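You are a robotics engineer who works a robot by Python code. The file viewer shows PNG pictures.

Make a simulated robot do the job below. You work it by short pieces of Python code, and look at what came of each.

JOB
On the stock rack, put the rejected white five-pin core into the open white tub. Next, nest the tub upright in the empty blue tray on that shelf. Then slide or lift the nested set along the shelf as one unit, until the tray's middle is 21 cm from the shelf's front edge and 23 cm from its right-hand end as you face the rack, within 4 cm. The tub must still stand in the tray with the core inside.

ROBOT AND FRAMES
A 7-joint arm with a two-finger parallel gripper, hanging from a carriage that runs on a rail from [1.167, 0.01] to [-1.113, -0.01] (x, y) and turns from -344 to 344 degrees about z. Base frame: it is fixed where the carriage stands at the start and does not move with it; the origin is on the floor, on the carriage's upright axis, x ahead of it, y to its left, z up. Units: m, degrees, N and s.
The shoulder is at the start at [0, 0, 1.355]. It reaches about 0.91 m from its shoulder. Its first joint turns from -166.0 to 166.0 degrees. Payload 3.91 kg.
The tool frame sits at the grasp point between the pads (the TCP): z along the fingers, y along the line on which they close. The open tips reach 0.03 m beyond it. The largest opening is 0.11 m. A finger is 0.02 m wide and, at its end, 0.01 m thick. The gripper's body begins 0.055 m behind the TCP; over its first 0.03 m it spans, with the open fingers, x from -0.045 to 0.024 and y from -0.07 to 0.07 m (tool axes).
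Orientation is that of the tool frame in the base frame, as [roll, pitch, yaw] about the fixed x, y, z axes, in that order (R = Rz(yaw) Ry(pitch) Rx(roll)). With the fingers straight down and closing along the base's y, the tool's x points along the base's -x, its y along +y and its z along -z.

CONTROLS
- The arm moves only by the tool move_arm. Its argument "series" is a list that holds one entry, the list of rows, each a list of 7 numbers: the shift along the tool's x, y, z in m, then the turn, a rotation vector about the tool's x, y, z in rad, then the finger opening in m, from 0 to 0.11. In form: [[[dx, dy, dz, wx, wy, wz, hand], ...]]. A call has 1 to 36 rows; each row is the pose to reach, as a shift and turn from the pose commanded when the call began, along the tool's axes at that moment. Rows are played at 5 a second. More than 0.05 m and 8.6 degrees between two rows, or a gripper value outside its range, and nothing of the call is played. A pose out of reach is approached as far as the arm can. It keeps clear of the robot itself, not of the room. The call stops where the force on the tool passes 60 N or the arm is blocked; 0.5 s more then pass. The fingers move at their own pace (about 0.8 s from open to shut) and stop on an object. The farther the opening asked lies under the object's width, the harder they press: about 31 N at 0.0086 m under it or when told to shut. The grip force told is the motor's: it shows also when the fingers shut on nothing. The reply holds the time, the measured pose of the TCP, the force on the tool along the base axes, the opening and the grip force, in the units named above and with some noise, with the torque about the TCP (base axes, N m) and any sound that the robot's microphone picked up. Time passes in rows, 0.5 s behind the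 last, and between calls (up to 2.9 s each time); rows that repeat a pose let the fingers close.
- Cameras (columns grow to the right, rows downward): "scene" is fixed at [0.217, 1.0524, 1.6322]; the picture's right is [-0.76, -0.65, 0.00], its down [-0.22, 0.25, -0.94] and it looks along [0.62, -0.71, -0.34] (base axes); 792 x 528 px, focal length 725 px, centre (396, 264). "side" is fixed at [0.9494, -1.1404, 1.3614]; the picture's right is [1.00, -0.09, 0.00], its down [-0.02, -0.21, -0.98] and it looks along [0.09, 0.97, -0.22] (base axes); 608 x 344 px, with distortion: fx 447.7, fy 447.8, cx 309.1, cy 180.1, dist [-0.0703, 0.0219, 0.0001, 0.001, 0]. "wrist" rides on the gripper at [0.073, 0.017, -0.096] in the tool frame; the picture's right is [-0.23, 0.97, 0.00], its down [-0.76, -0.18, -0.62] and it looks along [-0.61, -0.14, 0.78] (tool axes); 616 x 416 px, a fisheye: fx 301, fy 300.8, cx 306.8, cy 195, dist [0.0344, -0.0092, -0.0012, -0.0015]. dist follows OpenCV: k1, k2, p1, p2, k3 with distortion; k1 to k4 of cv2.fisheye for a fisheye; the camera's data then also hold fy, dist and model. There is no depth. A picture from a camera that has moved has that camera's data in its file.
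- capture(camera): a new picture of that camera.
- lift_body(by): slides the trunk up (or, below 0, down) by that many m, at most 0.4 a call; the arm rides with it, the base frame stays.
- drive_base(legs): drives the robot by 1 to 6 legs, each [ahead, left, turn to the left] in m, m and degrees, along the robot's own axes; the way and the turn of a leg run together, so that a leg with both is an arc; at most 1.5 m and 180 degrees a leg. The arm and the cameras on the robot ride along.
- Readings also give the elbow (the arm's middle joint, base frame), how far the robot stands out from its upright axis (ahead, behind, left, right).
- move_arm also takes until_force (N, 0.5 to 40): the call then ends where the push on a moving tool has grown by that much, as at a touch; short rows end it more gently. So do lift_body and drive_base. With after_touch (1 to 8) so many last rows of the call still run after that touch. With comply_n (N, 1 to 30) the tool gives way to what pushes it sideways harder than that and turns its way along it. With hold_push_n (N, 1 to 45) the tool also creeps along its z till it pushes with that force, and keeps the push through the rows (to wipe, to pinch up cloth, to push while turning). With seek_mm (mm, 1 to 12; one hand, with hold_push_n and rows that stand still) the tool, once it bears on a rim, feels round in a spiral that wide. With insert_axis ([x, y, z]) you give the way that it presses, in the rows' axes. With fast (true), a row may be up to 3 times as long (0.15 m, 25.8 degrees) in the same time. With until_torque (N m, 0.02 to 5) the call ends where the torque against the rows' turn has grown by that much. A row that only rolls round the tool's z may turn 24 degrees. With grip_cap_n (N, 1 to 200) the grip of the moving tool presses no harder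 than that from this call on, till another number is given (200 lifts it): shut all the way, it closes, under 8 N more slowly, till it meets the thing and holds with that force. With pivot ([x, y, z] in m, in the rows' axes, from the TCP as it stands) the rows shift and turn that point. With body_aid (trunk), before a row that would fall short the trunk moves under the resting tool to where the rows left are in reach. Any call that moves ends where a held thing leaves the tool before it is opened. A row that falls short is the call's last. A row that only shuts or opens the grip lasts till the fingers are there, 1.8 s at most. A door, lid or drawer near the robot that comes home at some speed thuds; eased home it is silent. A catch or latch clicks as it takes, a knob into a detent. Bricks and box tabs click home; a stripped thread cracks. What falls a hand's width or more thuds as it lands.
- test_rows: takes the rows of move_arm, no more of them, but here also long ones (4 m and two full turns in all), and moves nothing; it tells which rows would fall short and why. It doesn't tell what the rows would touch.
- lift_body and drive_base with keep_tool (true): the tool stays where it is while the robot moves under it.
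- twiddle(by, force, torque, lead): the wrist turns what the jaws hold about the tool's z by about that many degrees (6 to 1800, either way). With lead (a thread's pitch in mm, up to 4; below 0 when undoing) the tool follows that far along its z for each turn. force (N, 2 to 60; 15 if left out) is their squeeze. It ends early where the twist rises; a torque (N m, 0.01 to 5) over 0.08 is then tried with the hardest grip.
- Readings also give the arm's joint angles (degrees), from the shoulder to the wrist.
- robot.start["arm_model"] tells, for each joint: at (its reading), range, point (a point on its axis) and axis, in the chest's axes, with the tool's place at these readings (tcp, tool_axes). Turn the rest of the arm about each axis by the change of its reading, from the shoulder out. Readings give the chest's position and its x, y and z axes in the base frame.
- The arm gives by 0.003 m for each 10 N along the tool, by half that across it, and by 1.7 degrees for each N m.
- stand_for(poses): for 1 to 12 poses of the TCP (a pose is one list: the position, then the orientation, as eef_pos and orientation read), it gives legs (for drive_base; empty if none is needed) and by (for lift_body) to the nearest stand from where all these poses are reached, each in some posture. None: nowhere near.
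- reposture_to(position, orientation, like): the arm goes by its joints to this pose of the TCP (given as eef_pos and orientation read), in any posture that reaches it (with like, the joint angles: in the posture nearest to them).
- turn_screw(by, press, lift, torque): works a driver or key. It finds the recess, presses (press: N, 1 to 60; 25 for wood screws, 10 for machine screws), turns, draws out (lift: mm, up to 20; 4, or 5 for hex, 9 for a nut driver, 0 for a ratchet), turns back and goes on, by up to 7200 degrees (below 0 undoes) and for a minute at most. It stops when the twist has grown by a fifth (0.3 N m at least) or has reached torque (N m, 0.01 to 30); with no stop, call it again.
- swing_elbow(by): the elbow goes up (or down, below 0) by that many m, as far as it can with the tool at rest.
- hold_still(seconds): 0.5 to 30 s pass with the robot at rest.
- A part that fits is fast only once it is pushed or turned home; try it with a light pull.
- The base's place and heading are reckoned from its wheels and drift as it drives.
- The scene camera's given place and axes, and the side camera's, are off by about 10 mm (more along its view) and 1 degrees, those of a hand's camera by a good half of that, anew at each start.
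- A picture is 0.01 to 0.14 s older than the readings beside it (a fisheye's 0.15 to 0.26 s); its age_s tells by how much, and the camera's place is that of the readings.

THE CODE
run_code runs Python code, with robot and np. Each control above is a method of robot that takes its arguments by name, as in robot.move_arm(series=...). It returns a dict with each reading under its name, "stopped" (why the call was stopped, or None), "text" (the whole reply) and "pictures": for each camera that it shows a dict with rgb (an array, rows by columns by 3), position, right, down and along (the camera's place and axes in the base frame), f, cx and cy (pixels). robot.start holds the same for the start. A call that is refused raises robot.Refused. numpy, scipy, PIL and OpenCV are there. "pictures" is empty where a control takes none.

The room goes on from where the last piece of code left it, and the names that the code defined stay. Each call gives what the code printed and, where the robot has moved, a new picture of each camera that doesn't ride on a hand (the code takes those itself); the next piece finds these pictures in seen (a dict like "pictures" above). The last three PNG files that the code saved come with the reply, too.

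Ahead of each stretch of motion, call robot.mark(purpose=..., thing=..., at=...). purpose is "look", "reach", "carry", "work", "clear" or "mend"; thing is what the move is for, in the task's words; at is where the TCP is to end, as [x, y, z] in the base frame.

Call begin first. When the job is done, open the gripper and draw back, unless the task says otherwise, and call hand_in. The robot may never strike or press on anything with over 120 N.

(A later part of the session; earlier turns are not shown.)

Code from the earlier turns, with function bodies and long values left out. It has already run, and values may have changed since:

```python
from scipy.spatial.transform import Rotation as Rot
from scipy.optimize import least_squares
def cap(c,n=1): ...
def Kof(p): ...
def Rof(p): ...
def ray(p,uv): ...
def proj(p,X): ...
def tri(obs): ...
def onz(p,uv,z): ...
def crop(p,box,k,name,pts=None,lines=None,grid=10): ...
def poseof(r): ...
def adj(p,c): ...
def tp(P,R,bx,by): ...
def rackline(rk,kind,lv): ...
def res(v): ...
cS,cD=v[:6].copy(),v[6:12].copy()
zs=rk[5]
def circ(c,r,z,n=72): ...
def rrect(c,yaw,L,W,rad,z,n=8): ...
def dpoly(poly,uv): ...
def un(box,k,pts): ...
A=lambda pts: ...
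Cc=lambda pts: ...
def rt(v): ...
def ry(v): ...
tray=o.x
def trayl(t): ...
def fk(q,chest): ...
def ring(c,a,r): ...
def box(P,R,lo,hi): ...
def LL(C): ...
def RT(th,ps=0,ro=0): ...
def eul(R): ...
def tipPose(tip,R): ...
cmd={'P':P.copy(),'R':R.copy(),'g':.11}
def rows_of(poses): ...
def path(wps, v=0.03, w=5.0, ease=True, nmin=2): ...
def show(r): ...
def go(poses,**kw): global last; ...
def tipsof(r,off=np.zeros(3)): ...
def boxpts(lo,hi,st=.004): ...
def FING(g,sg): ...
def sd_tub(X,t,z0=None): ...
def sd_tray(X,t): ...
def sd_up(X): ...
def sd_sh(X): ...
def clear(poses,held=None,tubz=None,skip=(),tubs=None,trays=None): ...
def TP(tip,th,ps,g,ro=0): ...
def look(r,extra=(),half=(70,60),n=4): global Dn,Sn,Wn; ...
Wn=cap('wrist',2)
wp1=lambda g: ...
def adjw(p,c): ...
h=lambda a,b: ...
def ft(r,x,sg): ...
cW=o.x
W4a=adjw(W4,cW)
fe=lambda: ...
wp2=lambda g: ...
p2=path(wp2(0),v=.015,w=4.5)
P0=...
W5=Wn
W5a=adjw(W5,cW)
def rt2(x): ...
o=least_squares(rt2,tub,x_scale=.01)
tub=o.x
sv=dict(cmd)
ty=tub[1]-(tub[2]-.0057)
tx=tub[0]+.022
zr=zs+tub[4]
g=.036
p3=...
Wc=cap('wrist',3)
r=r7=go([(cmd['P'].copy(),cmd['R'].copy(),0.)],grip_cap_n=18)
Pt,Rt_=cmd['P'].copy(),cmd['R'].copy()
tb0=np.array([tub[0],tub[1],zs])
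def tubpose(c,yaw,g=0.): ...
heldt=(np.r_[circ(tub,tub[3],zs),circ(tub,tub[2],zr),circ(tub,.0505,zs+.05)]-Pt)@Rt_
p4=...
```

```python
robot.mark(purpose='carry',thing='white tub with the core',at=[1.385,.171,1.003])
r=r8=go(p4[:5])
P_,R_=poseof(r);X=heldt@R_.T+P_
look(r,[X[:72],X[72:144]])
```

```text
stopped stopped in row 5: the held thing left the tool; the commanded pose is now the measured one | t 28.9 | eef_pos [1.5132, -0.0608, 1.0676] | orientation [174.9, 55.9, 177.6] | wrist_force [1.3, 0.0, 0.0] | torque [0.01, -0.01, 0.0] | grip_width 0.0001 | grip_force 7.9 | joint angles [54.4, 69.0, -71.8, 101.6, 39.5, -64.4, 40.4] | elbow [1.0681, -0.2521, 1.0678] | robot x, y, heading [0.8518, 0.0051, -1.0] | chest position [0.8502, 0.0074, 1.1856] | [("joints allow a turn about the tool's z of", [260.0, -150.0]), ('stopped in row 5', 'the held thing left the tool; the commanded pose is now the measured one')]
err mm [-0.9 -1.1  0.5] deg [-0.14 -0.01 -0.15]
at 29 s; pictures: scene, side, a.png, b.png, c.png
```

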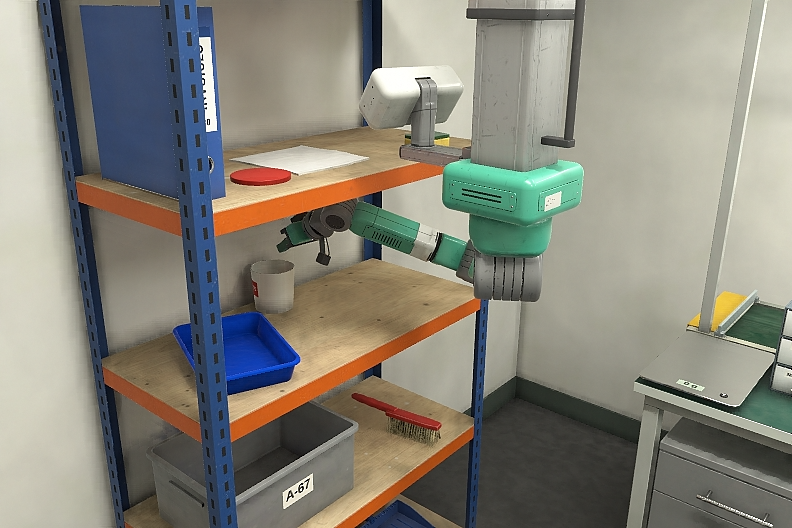

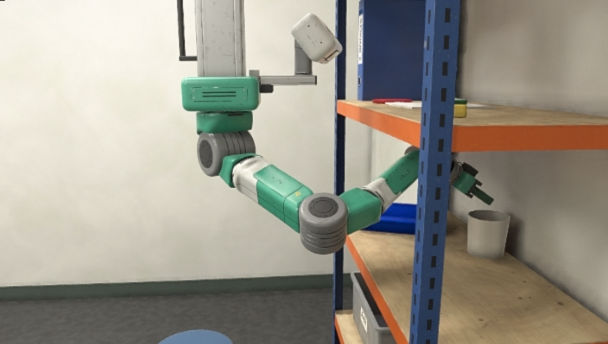

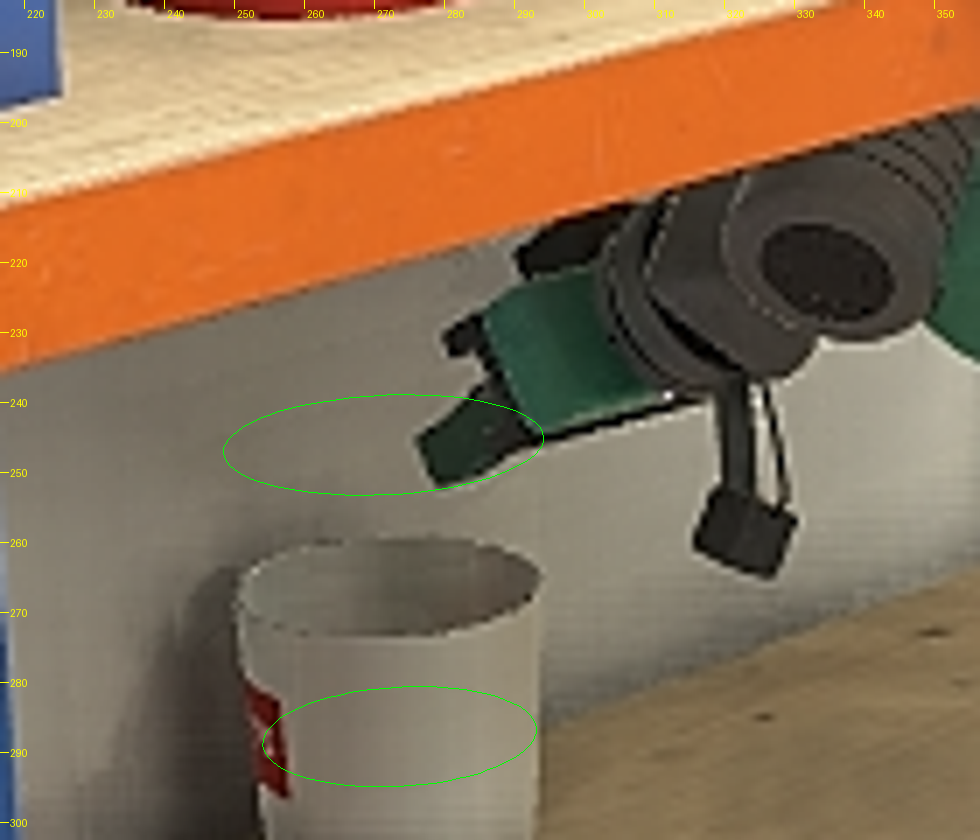

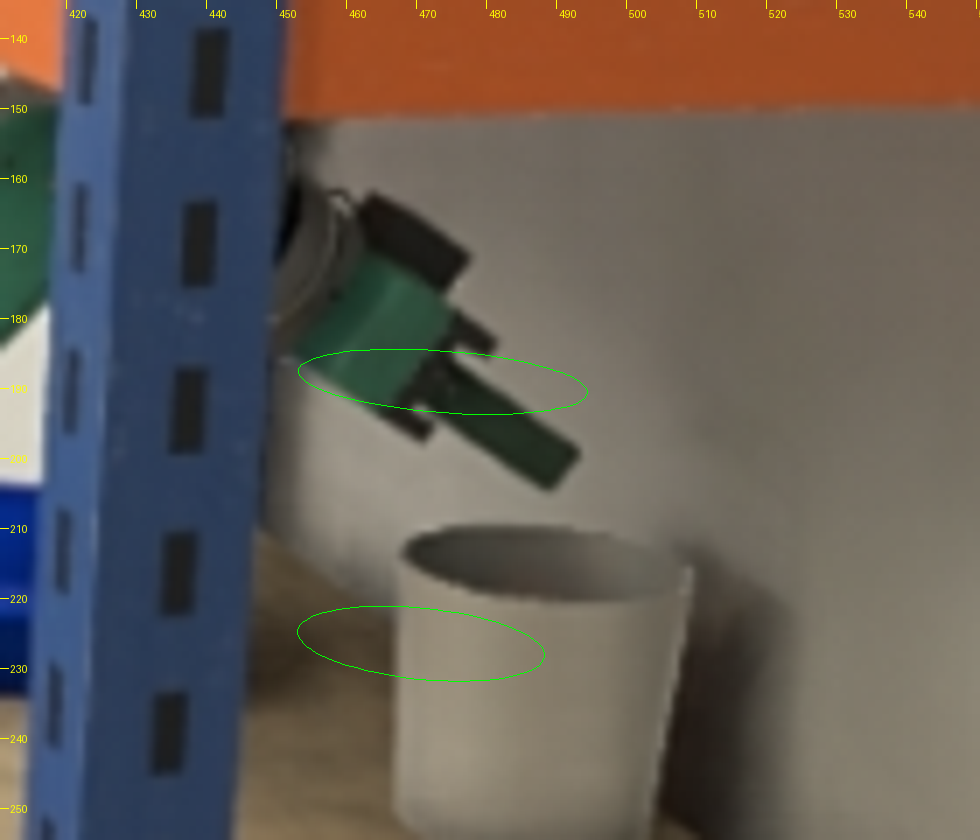

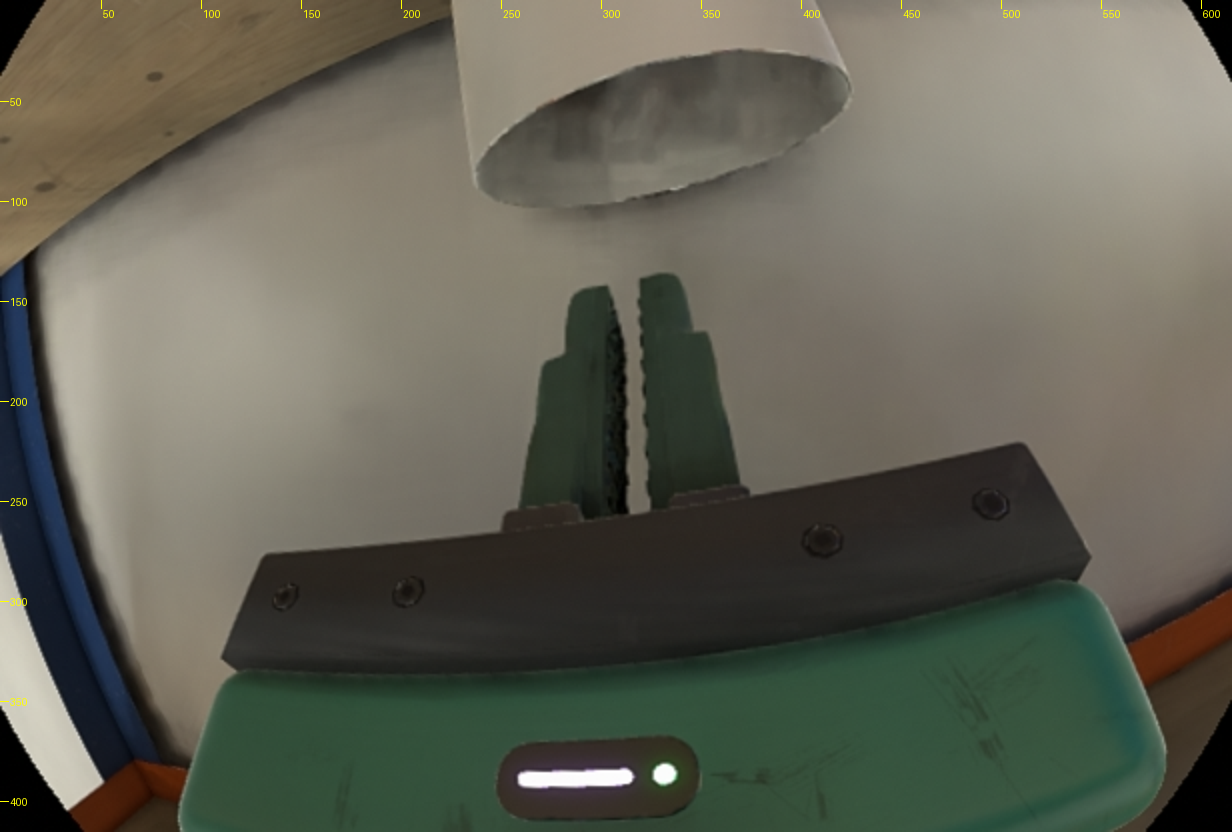

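```python
print(r8['text'])
W8=adjw(cap('wrist',4),cW);S8=adj(cap('scene',8),cS);D8=adj(cap('side',8),cD)
t1=tub.copy();t1[:2]=[1.548,-.035]
ln=[circ(t1,t1[2],zr),circ(t1,t1[3],zs)]
crop(S8,(235,245,315,325),12,'a.png',lines=[proj(S8,l) for l in ln]);crop(D8,(450,195,525,270),12,'b.png',lines=[proj(D8,l) for l in ln]);crop(W8,(215,0,445,200),5,'c.png',lines=[proj(W8,l) for l in ln[:1]])
```

```text
t: 28.9
eef_pos: [1.5132, -0.0608, 1.0676]
orientation: [174.9, 55.9, 177.6]
wrist_force: [1.3, 0.0, 0.0]
torque: [0.01, -0.01, 0.0]
grip_width: 0.0001
grip_force: 7.9
joint angles: [54.4, 69.0, -71.8, 101.6, 39.5, -64.4, 40.4]
elbow: [1.0681, -0.2521, 1.0678]
joints allow a turn about the tool's z of: [260.0, -150.0]
trunk travel left (down, up): [-0.108, 0.472]
robot x, y, heading: [0.8518, 0.0051, -1.0]
stands out: [0.696, 0.099, 0.099, 0.337]
chest position: [0.8502, 0.0074, 1.1856]
chest axes: [[0.9998, -0.0216, -0.0001], [0.0216, 0.9998, -0.0001], [0.0001, 0.0001, 1.0]]
stopped in row 5: the held thing left the tool; the commanded pose is now the measured one
at 29 s; pictures: a.png, b.png, c.png
```

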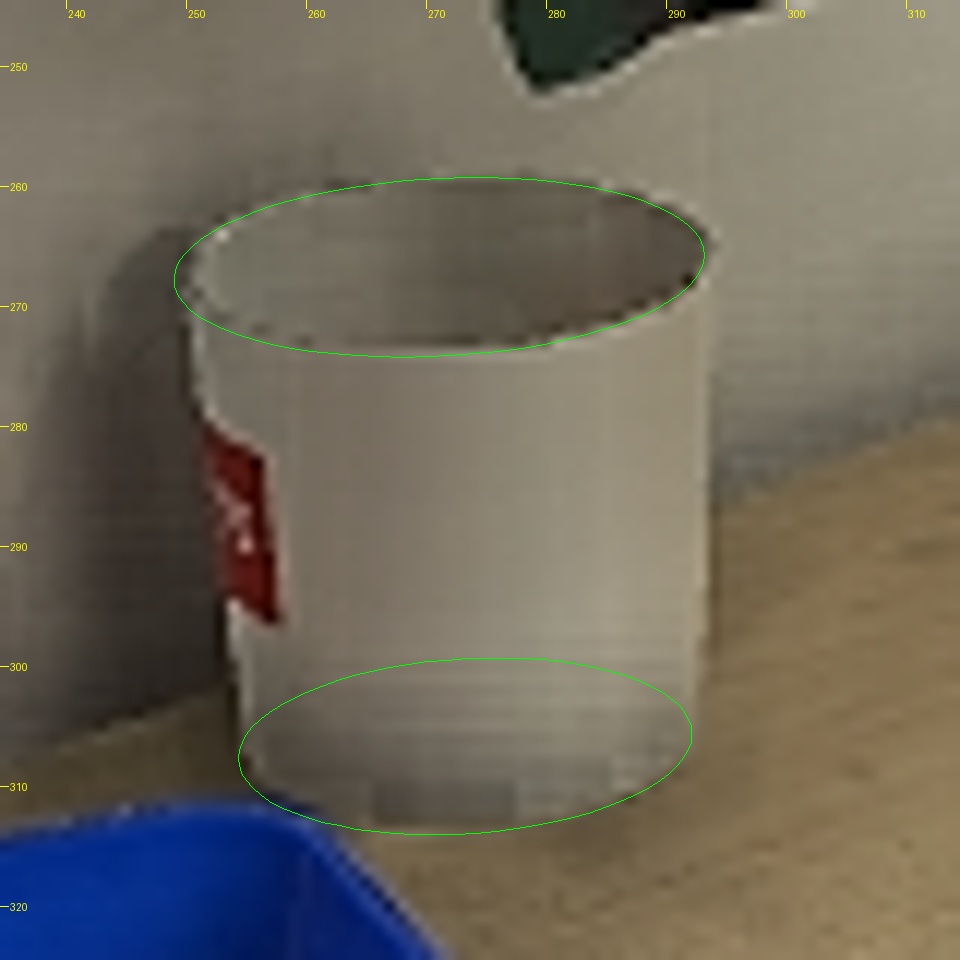

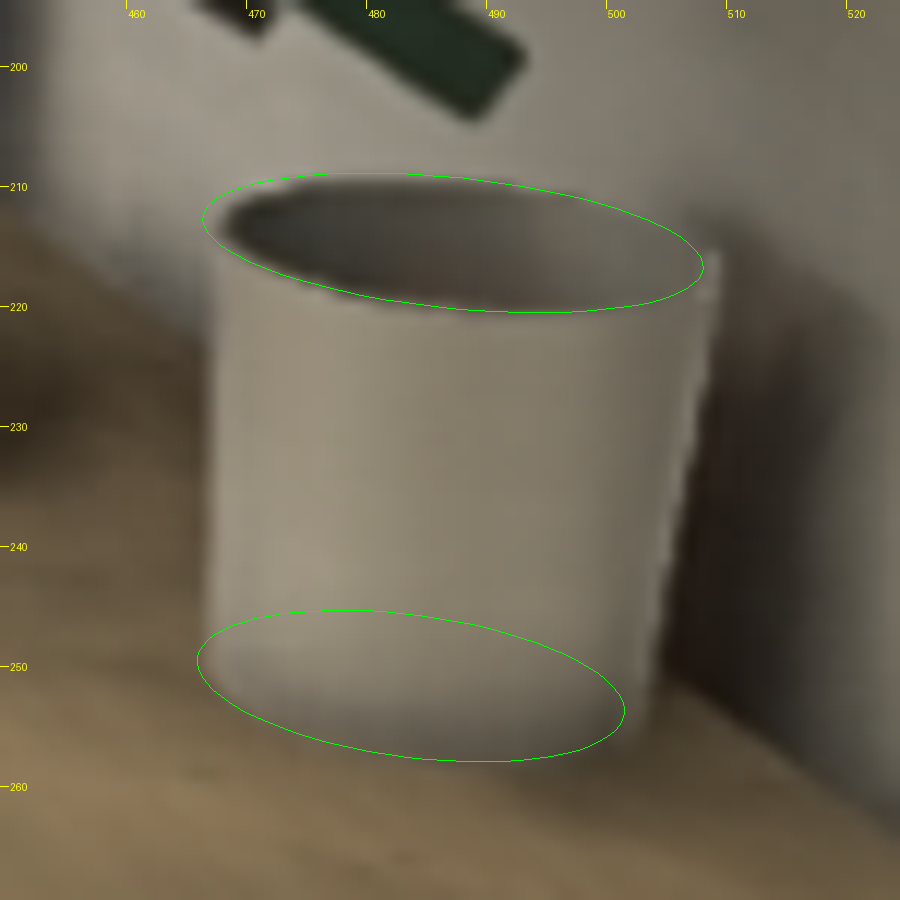

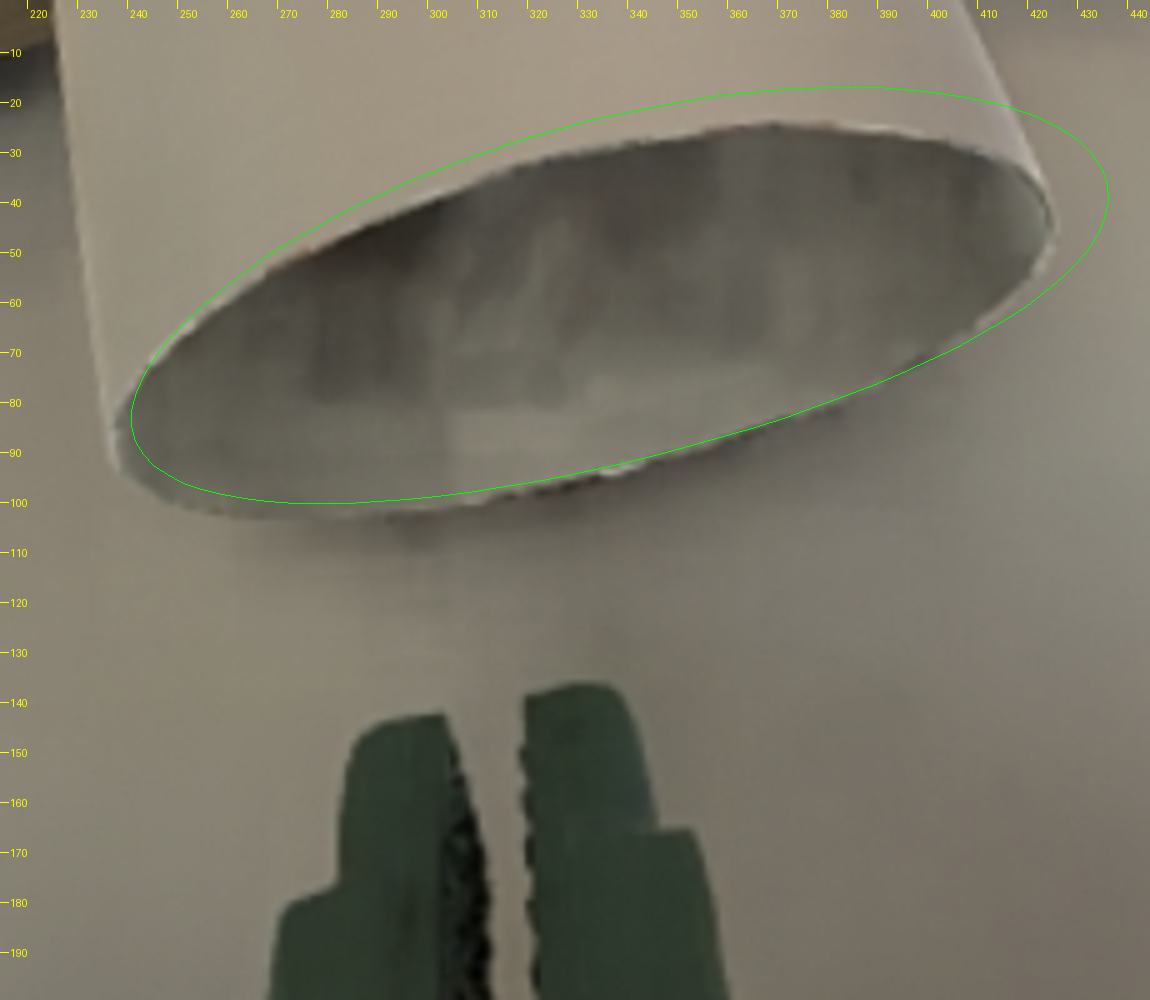

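```python
def rt3(x):
    top=circ(x,tub[2],zr);bot=circ(x,tub[3],zs)
    return np.r_[dpoly(proj(S8,top),un((235,245),12,[(186,275),(712,247),(470,178),(420,350)])),dpoly(proj(S8,bot),un((235,245),12,[(243,755),(440,828),(700,720)])),
      dpoly(proj(D8,top),un((450,195),12,[(214,225),(722,265),(390,177),(540,313)])),dpoly(proj(D8,bot),un((450,195),12,[(205,660),(645,715)]))]
o=least_squares(rt3,[1.55,-.038],x_scale=.01);print(o.x.round(4),o.fun.round(1));tub[:2]=o.x
cmd['P'],cmd['R']=poseof(r8);cmd['g']=0.
for th,ht,a in[(60,.058,.011),(58,.062,.012),(56,.068,.014),(54,.068,.013)]:
    print('---',th,ht,a);pz=TP([tub[0]+a,tub[1],zs+ht],th,0,.11);clear([pz])
    for yaw,off in[(-21,.04),(-10,.035),(-10,0),(15,0)]:
        c=np.r_[tray[:2]+off*np.array([np.cos(tray[2]),np.sin(tray[2])]),zs+.003];Z=Rot.from_euler('z',yaw,degrees=True).as_matrix()
        print(yaw,off,end=' ');clear([(c+Z@(pz[0]-[tub[0],tub[1],zs]),Z@pz[1],.11)],skip=('tub',))
```

```text
[ 1.5497 -0.0385] [-0.3  0.  -0.5 -0.1  0.3  0.   0.2  0.2  0.4  0.  -0.3  0.5  0.5]
--- 60 0.058 0.011
0 [ 1.535 -0.038  0.971] 60 reach 0.521 tub:f+ 3 tray:f+ 65 up:wr 135 shelf:cam 34 wall:f+ 49
-21 0.04 0 [1.395 0.21  0.974] 60 reach 0.476 tray:cam 4 up:wr 132 shelf:cam 37 wall:f+ 168
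-10 0.035 0 [1.39  0.209 0.974] 60 reach 0.446 tray:cam -1 up:wr 132 shelf:cam 37 wall:f+ 183
-10 0 0 [1.357 0.222 0.974] 60 reach 0.427 tray:cam -2 up:wr 132 shelf:cam 37 wall:f+ 216
15 0 0 [1.358 0.215 0.974] 60 reach 0.388 tray:cam -2 up:wr 132 shelf:cam 37 wall:f- 211
--- 58 0.062 0.012
0 [ 1.536 -0.038  0.976] 58 reach 0.524 tub:f+ 2 tray:f+ 69 up:wr 124 shelf:cam 44 wall:f+ 48
-21 0.04 0 [1.397 0.209 0.979] 58 reach 0.477 tray:cam 10 up:wr 121 shelf:cam 47 wall:f+ 166
-10 0.035 0 [1.391 0.209 0.979] 58 reach 0.447 tray:cam 5 up:wr 121 shelf:cam 47 wall:f+ 182
-10 0 0 [1.359 0.221 0.979] 58 reach 0.428 tray:cam -2 up:wr 121 shelf:cam 47 wall:f+ 215
15 0 0 [1.359 0.216 0.979] 58 reach 0.390 tray:cam -2 up:wr 121 shelf:cam 47 wall:f- 209
--- 56 0.068 0.014
0 [ 1.539 -0.038  0.983] 56 reach 0.528 tub:f+ 2 tray:f+ 75 up:wr 111 shelf:cam 55 wall:f+ 46
-21 0.04 0 [1.399 0.208 0.986] 56 reach 0.478 tray:cam 19 up:wr 108 shelf:cam 58 wall:f+ 164
-10 0.035 0 [1.394 0.208 0.986] 56 reach 0.449 tray:cam 15 up:wr 108 shelf:cam 58 wall:f+ 180
-10 0 0 [1.361 0.221 0.986] 56 reach 0.430 tray:cam 8 up:wr 108 shelf:cam 58 wall:f+ 212
15 0 0 [1.361 0.216 0.986] 56 reach 0.394 tray:cam 8 up:wr 108 shelf:cam 58 wall:f- 207
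--- 54 0.068 0.013
0 [ 1.538 -0.038  0.984] 54 reach 0.531 tub:f+ 2 tray:f+ 77 up:wr 104 shelf:f+ 60 wall:f+ 46
-21 0.04 0 [1.399 0.209 0.987] 54 reach 0.479 tray:cam 23 up:wr 101 shelf:f+ 63 wall:f+ 165
-10 0.035 0 [1.393 0.208 0.987] 54 reach 0.451 tray:cam 20 up:wr 101 shelf:f+ 63 wall:f+ 181
-10 0 0 [1.361 0.221 0.987] 54 reach 0.431 tray:cam 13 up:wr 101 shelf:f+ 63 wall:f+ 213
15 0 0 [1.361 0.216 0.987] 54 reach 0.396 tray:cam 14 up:wr 101 shelf:f+ 63 wall:f- 208
at 29 s; pictures: none, as the robot has not moved
```

```python
p5=path([TP([1.513,tub[1]-.004,1.026],56,0,.11),TP([1.506,tub[1],1.0],56,0,.11),TP([tub[0]-.036,tub[1],zs+.078],56,0,.11)],v=.014)
p5=[(a,b,.11) for a,b,g in p5];clear(p5)
robot.mark(purpose='mend',thing='white tub with the core',at=[1.538,-.038,.98])
r=r9=go(p5)
look(r,tipsof(r)+[circ(tub,tub[2],zr),circ(tub,tub[3],zs)]);W9=adjw(Wn,cW);S9,D9=Sn,Dn
crop(W9,(120,0,520,290),4,'c.png',lines=[proj(W9,l) for l in tipsof(r)+[circ(tub,tub[2],zr),circ(tub,.0517,zs+.072),circ(tub,.0494,zs+.036)]],grid=20)
```

```text
0 [ 1.509 -0.058  1.066] 56 reach 0.495 tub:f+ 38 tray:f+ 134 up:wr 28 shelf:cam 139 wall:f- 73
1 [ 1.502 -0.053  1.061] 56 reach 0.487 tub:f+ 32 tray:f+ 124 up:wr 33 shelf:cam 134 wall:f- 81
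2 [ 1.494 -0.047  1.052] 56 reach 0.478 tub:f+ 23 tray:f+ 112 up:wr 41 shelf:cam 125 wall:f- 90
3 [ 1.488 -0.042  1.043] 56 reach 0.472 tub:f+ 18 tray:f+ 100 up:wr 51 shelf:cam 115 wall:f- 96
4 [ 1.484 -0.04   1.031] 56 reach 0.468 tub:f+ 16 tray:f+ 89 up:wr 62 shelf:cam 104 wall:f+ 101
5 [ 1.481 -0.038  1.018] 56 reach 0.466 tub:f+ 14 tray:f+ 78 up:wr 75 shelf:cam 91 wall:f+ 103
6 [ 1.483 -0.038  1.006] 56 reach 0.470 tub:f+ 12 tray:f+ 70 up:wr 88 shelf:cam 78 wall:f+ 102
7 [ 1.486 -0.038  0.997] 56 reach 0.474 tub:f+ 11 tray:f+ 65 up:wr 96 shelf:cam 70 wall:f+ 98
8 [ 1.489 -0.038  0.993] 56 reach 0.477 tub:f+ 10 tray:f+ 64 up:wr 101 shelf:cam 65 wall:f+ 96
stopped None | t 31.3 | eef_pos [1.4891, -0.0386, 0.9928] | orientation [-179.8, 55.9, 179.9] | wrist_force [0.2, -0.4, 0.2] | torque [0.0, -0.01, -0.03] | grip_width 0.11 | grip_force 0.1 | joint angles [56.2, 61.6, -79.4, 106.7, 26.2, -65.3, 45.7] | elbow [1.0504, -0.2402, 1.0239] | robot x, y, heading [0.8518, 0.0051, -1.0] | chest position [0.8502, 0.0075, 1.1853] | [("joints allow a turn about the tool's z of", [170.0, -150.0])]
err mm [ 0.3 -0.1  0.1] deg [-0.11  0.1  -0.27]
at 31 s; pictures: scene, side, a.png, b.png, c.png
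```

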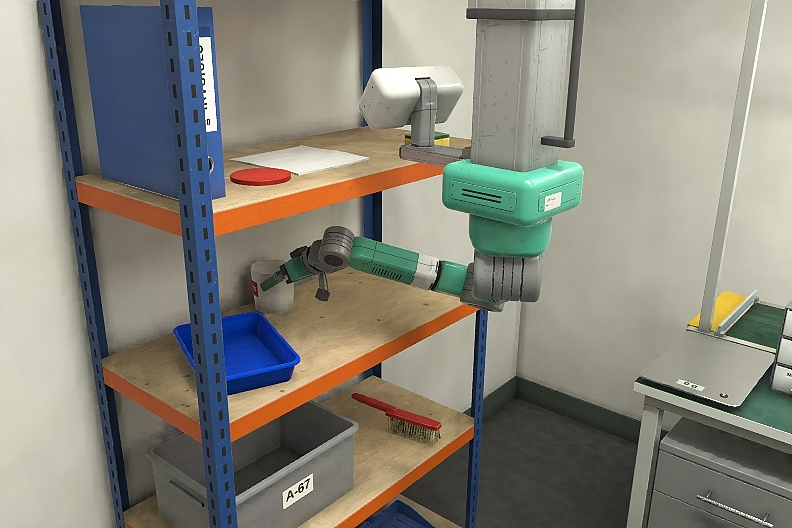

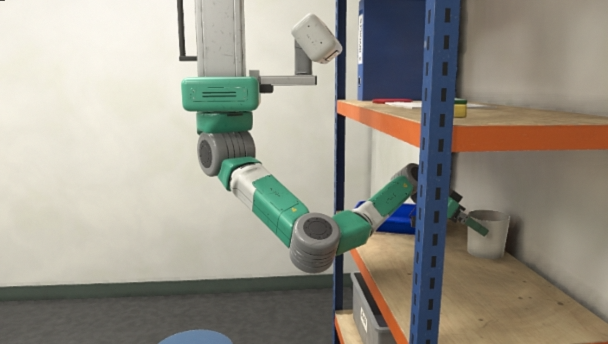

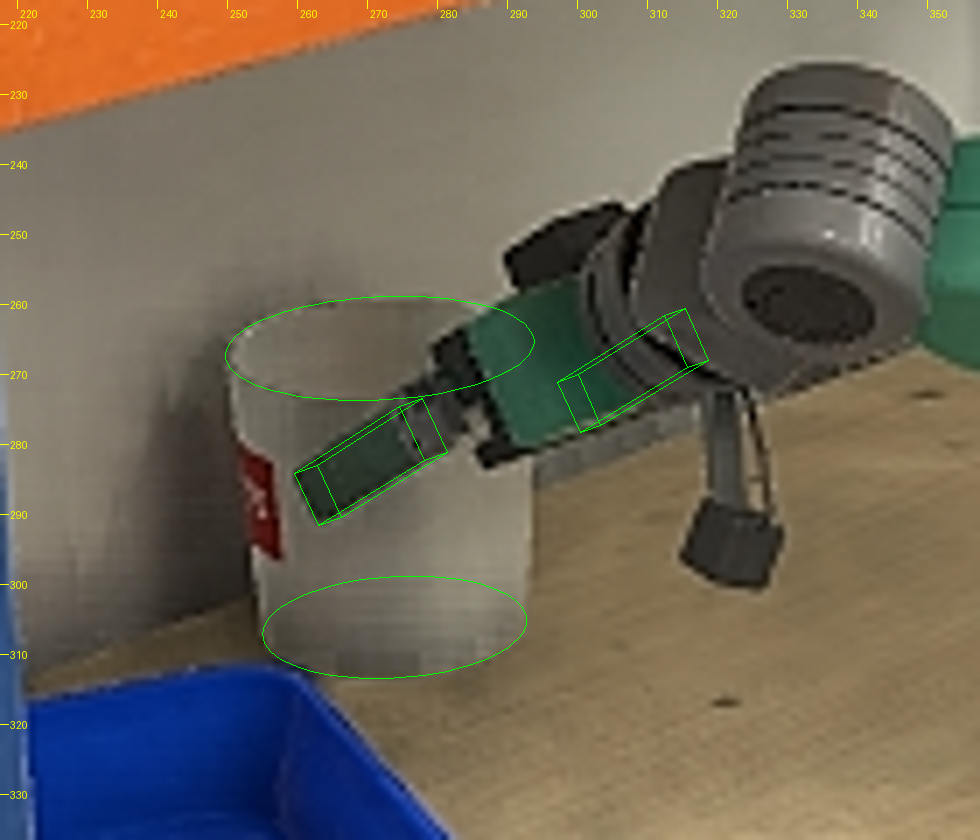

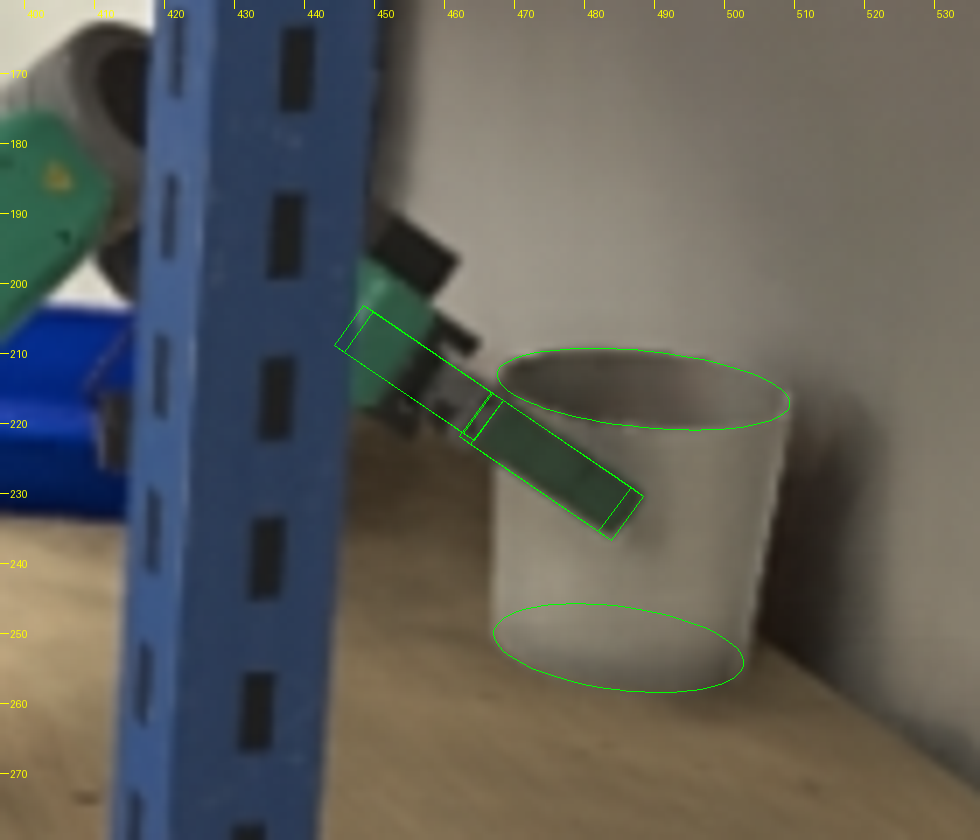

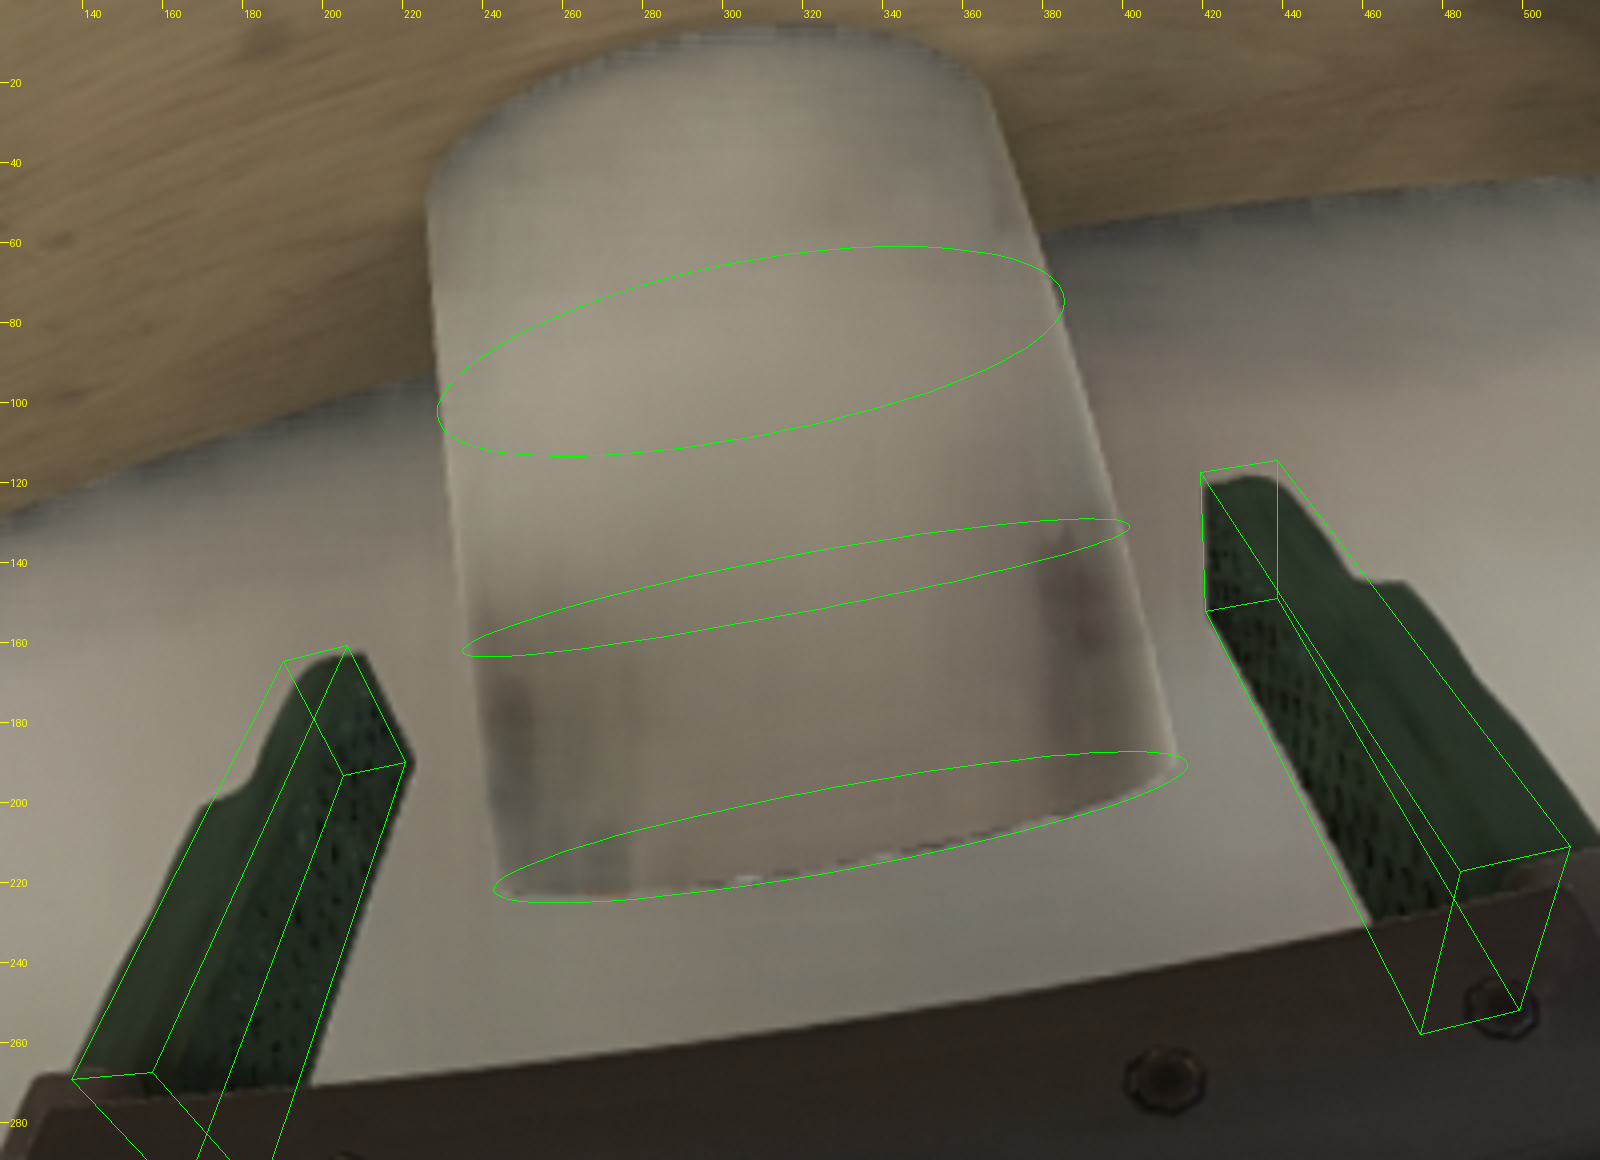

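```python
yy=tub[1]-.0008
p6=path([TP([tub[0]-.014,yy,zs+.068],56,0,.11),TP([tub[0]+.014,yy,zs+.065],56,0,.11)],v=.012)
r=r10=go(p6)
look(r,tipsof(r)+[circ(tub,tub[2],zr),circ(tub,tub[3],zs)]);W10=adjw(Wn,cW)
crop(W10,(120,0,520,290),3,'c.png',lines=[proj(W10,l) for l in [circ(tub,tub[2],zr),circ(tub,.0517,zs+.072),circ(tub,.0494,zs+.036)]],grid=20)
```

```text
stopped None | t 33.2 | eef_pos [1.5404, -0.0376, 0.9783] | orientation [-179.9, 56.2, 180.0] | wrist_force [0.6, -0.2, 0.8] | torque [-0.01, 0.01, 0.02] | grip_width 0.11 | grip_force 0.1 | joint angles [49.7, 63.1, -77.8, 94.6, 27.1, -59.1, 44.1] | elbow [1.083, -0.2205, 1.0342] | robot x, y, heading [0.8518, 0.0051, -1.0] | chest position [0.8485, 0.0072, 1.1862] | [("joints allow a turn about the tool's z of", [290.0, -190.0])]
err mm [ 1.6  1.7 -1.4] deg [-0.06 -0.2  -0.08]
at 33 s; pictures: scene, side, a.png, b.png, c.png
```

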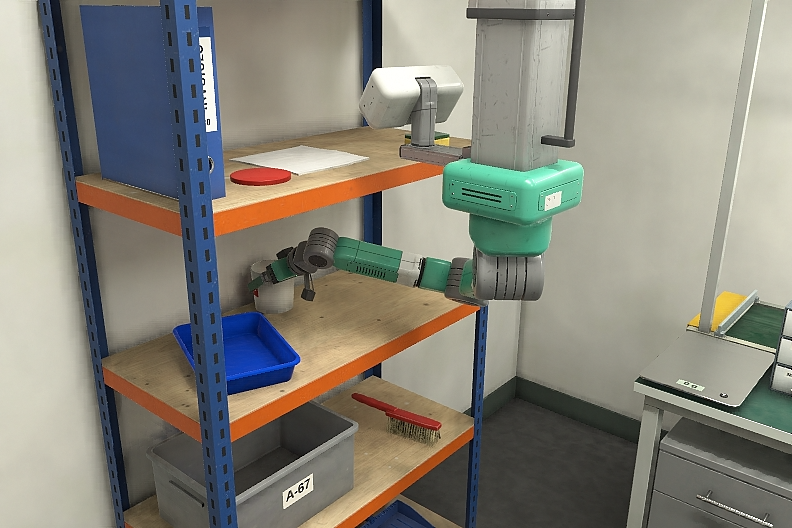

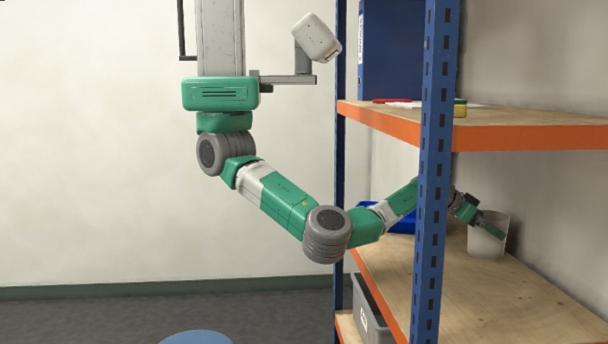

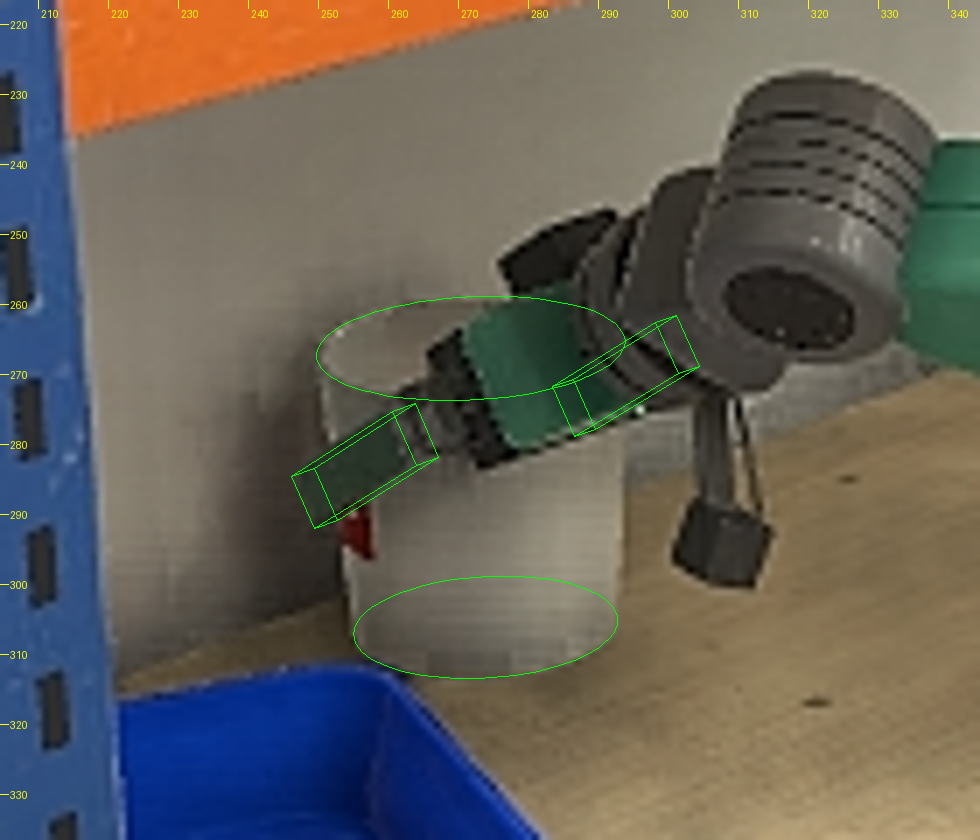

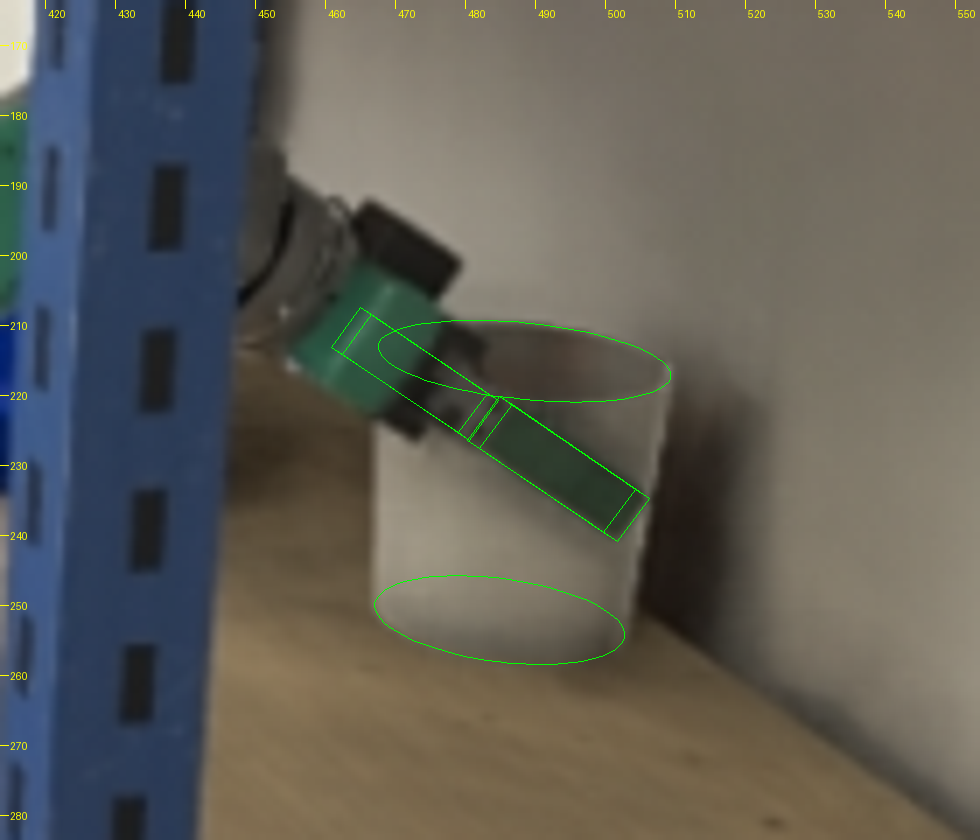

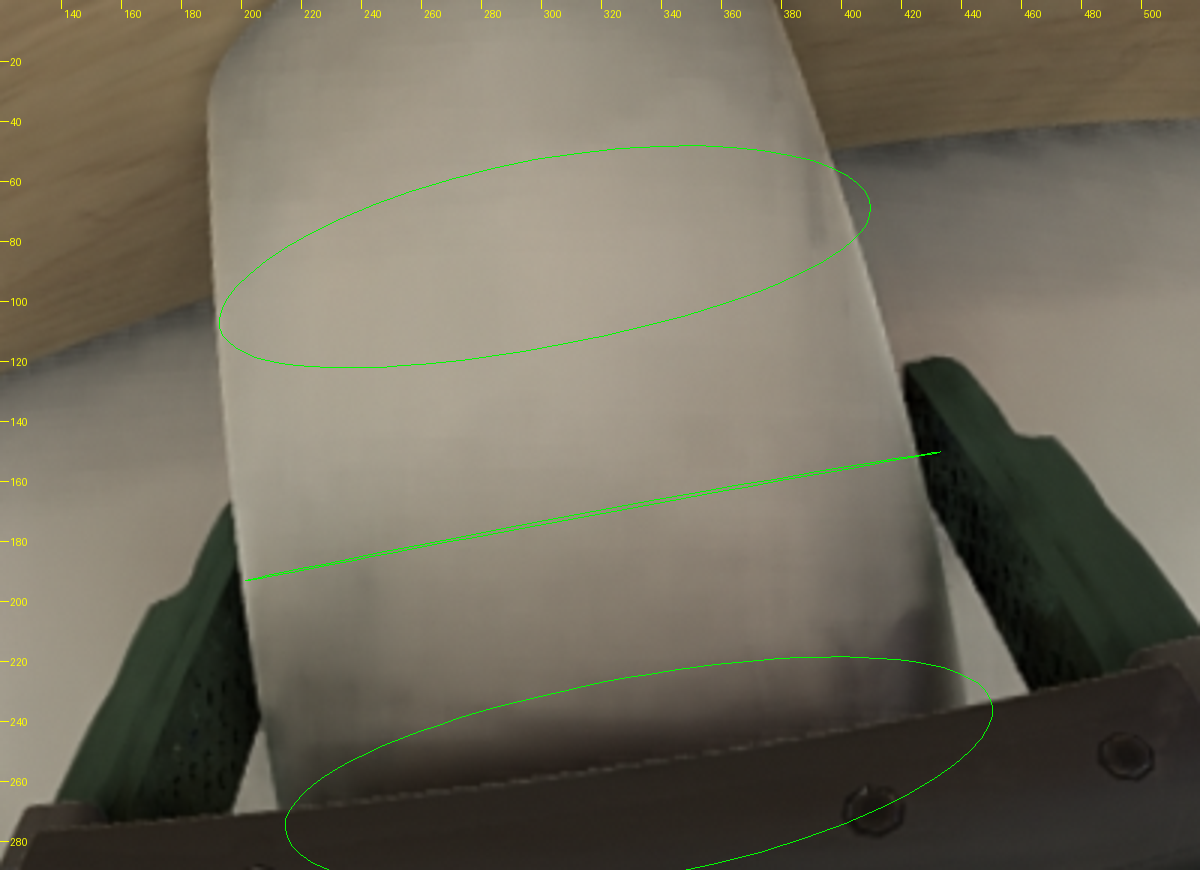

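```python
r=r11=go([(cmd['P'].copy(),cmd['R'].copy(),0.)],grip_cap_n=18)
Pt,Rt_=cmd['P'].copy(),cmd['R'].copy();tb0=np.array([tub[0],tub[1],zs]);W11=cap('wrist',2)
heldt=(np.r_[circ(tub,tub[3],zs),circ(tub,tub[2],zr),circ(tub,.0505,zs+.05)]-Pt)@Rt_
ct=tray[:2]+.03*np.array([np.cos(tray[2]),np.sin(tray[2])]);print(ct)
p7=path([tubpose([1.547,-.039,zs+.025],0),tubpose([1.533,-.022,zs+.07],-1)],v=.017)
clear([(a,b,.104) for a,b,g in p7],heldt,skip=('tub',))
if .097<r['grip_width']<.108:
    robot.mark(purpose='carry',thing='white tub with the core',at=[float(x) for x in tubpose(np.r_[ct,zs+.003],-10)[0]])
    r=r12=go(p7)
P_,R_=poseof(r);X=heldt@R_.T+P_
look(r,[X[:72],X[72:144]])
```

```text
stopped None | t 34.0 | eef_pos [1.5404, -0.0375, 0.9782] | orientation [-179.9, 56.2, 180.0] | wrist_force [0.1, 0.4, 0.1] | torque [-0.01, -0.03, -0.01] | grip_width 0.1035 | grip_force 16.5 | joint angles [49.7, 63.1, -77.8, 94.6, 27.1, -59.1, 44.1] | elbow [1.083, -0.2205, 1.0342] | robot x, y, heading [0.8518, 0.0051, -1.0] | chest position [0.8486, 0.0073, 1.1862] | [('mean force', [-0.03, -0.04, 0.17]), ("joints allow a turn about the tool's z of", [290.0, -190.0])]
err mm [ 1.6  1.8 -1.5] deg [-0.06 -0.2  -0.08]
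[1.39992528 0.20821525]
0 [ 1.538 -0.04   0.985] 56 reach 0.529 tray:f+ 79 up:wr 108 shelf:held 5 wall:held 12
1 [ 1.537 -0.04   0.995] 56 reach 0.527 tray:f+ 86 up:wr 98 shelf:held 16 wall:held 13
2 [ 1.535 -0.04   1.01 ] 56 reach 0.523 tray:f+ 96 up:wr 84 shelf:held 30 wall:held 15
3 [ 1.532 -0.037  1.023] 56 reach 0.518 tray:held 93 up:wr 70 shelf:held 44 wall:held 18
4 [ 1.528 -0.031  1.036] 56 reach 0.512 tray:held 86 up:wr 57 shelf:held 57 wall:held 22
5 [ 1.524 -0.026  1.045] 56 reach 0.507 tray:held 81 up:wr 48 shelf:held 66 wall:held 26
6 [ 1.522 -0.023  1.05 ] 56 reach 0.505 tray:held 78 up:wr 44 shelf:held 70 wall:held 28
stopped None | t 35.9 | eef_pos [1.5217, -0.0213, 1.0499] | orientation [-179.8, 56.0, 179.1] | wrist_force [0.5, -0.2, -0.4] | torque [0.02, 0.0, -0.03] | grip_width 0.1035 | grip_force 16.3 | joint angles [48.5, 68.2, -73.7, 100.9, 30.9, -68.5, 46.5] | elbow [1.0905, -0.2238, 1.0679] | robot x, y, heading [0.8518, 0.0051, -1.0] | chest position [0.8486, 0.0073, 1.1861] | [("joints allow a turn about the tool's z of", [260.0, -150.0])]
err mm [-0.4  1.3  0.2] deg [-0.11  0.   -0.07]
at 36 s; pictures: scene, side, a.png, b.png, c.png
```

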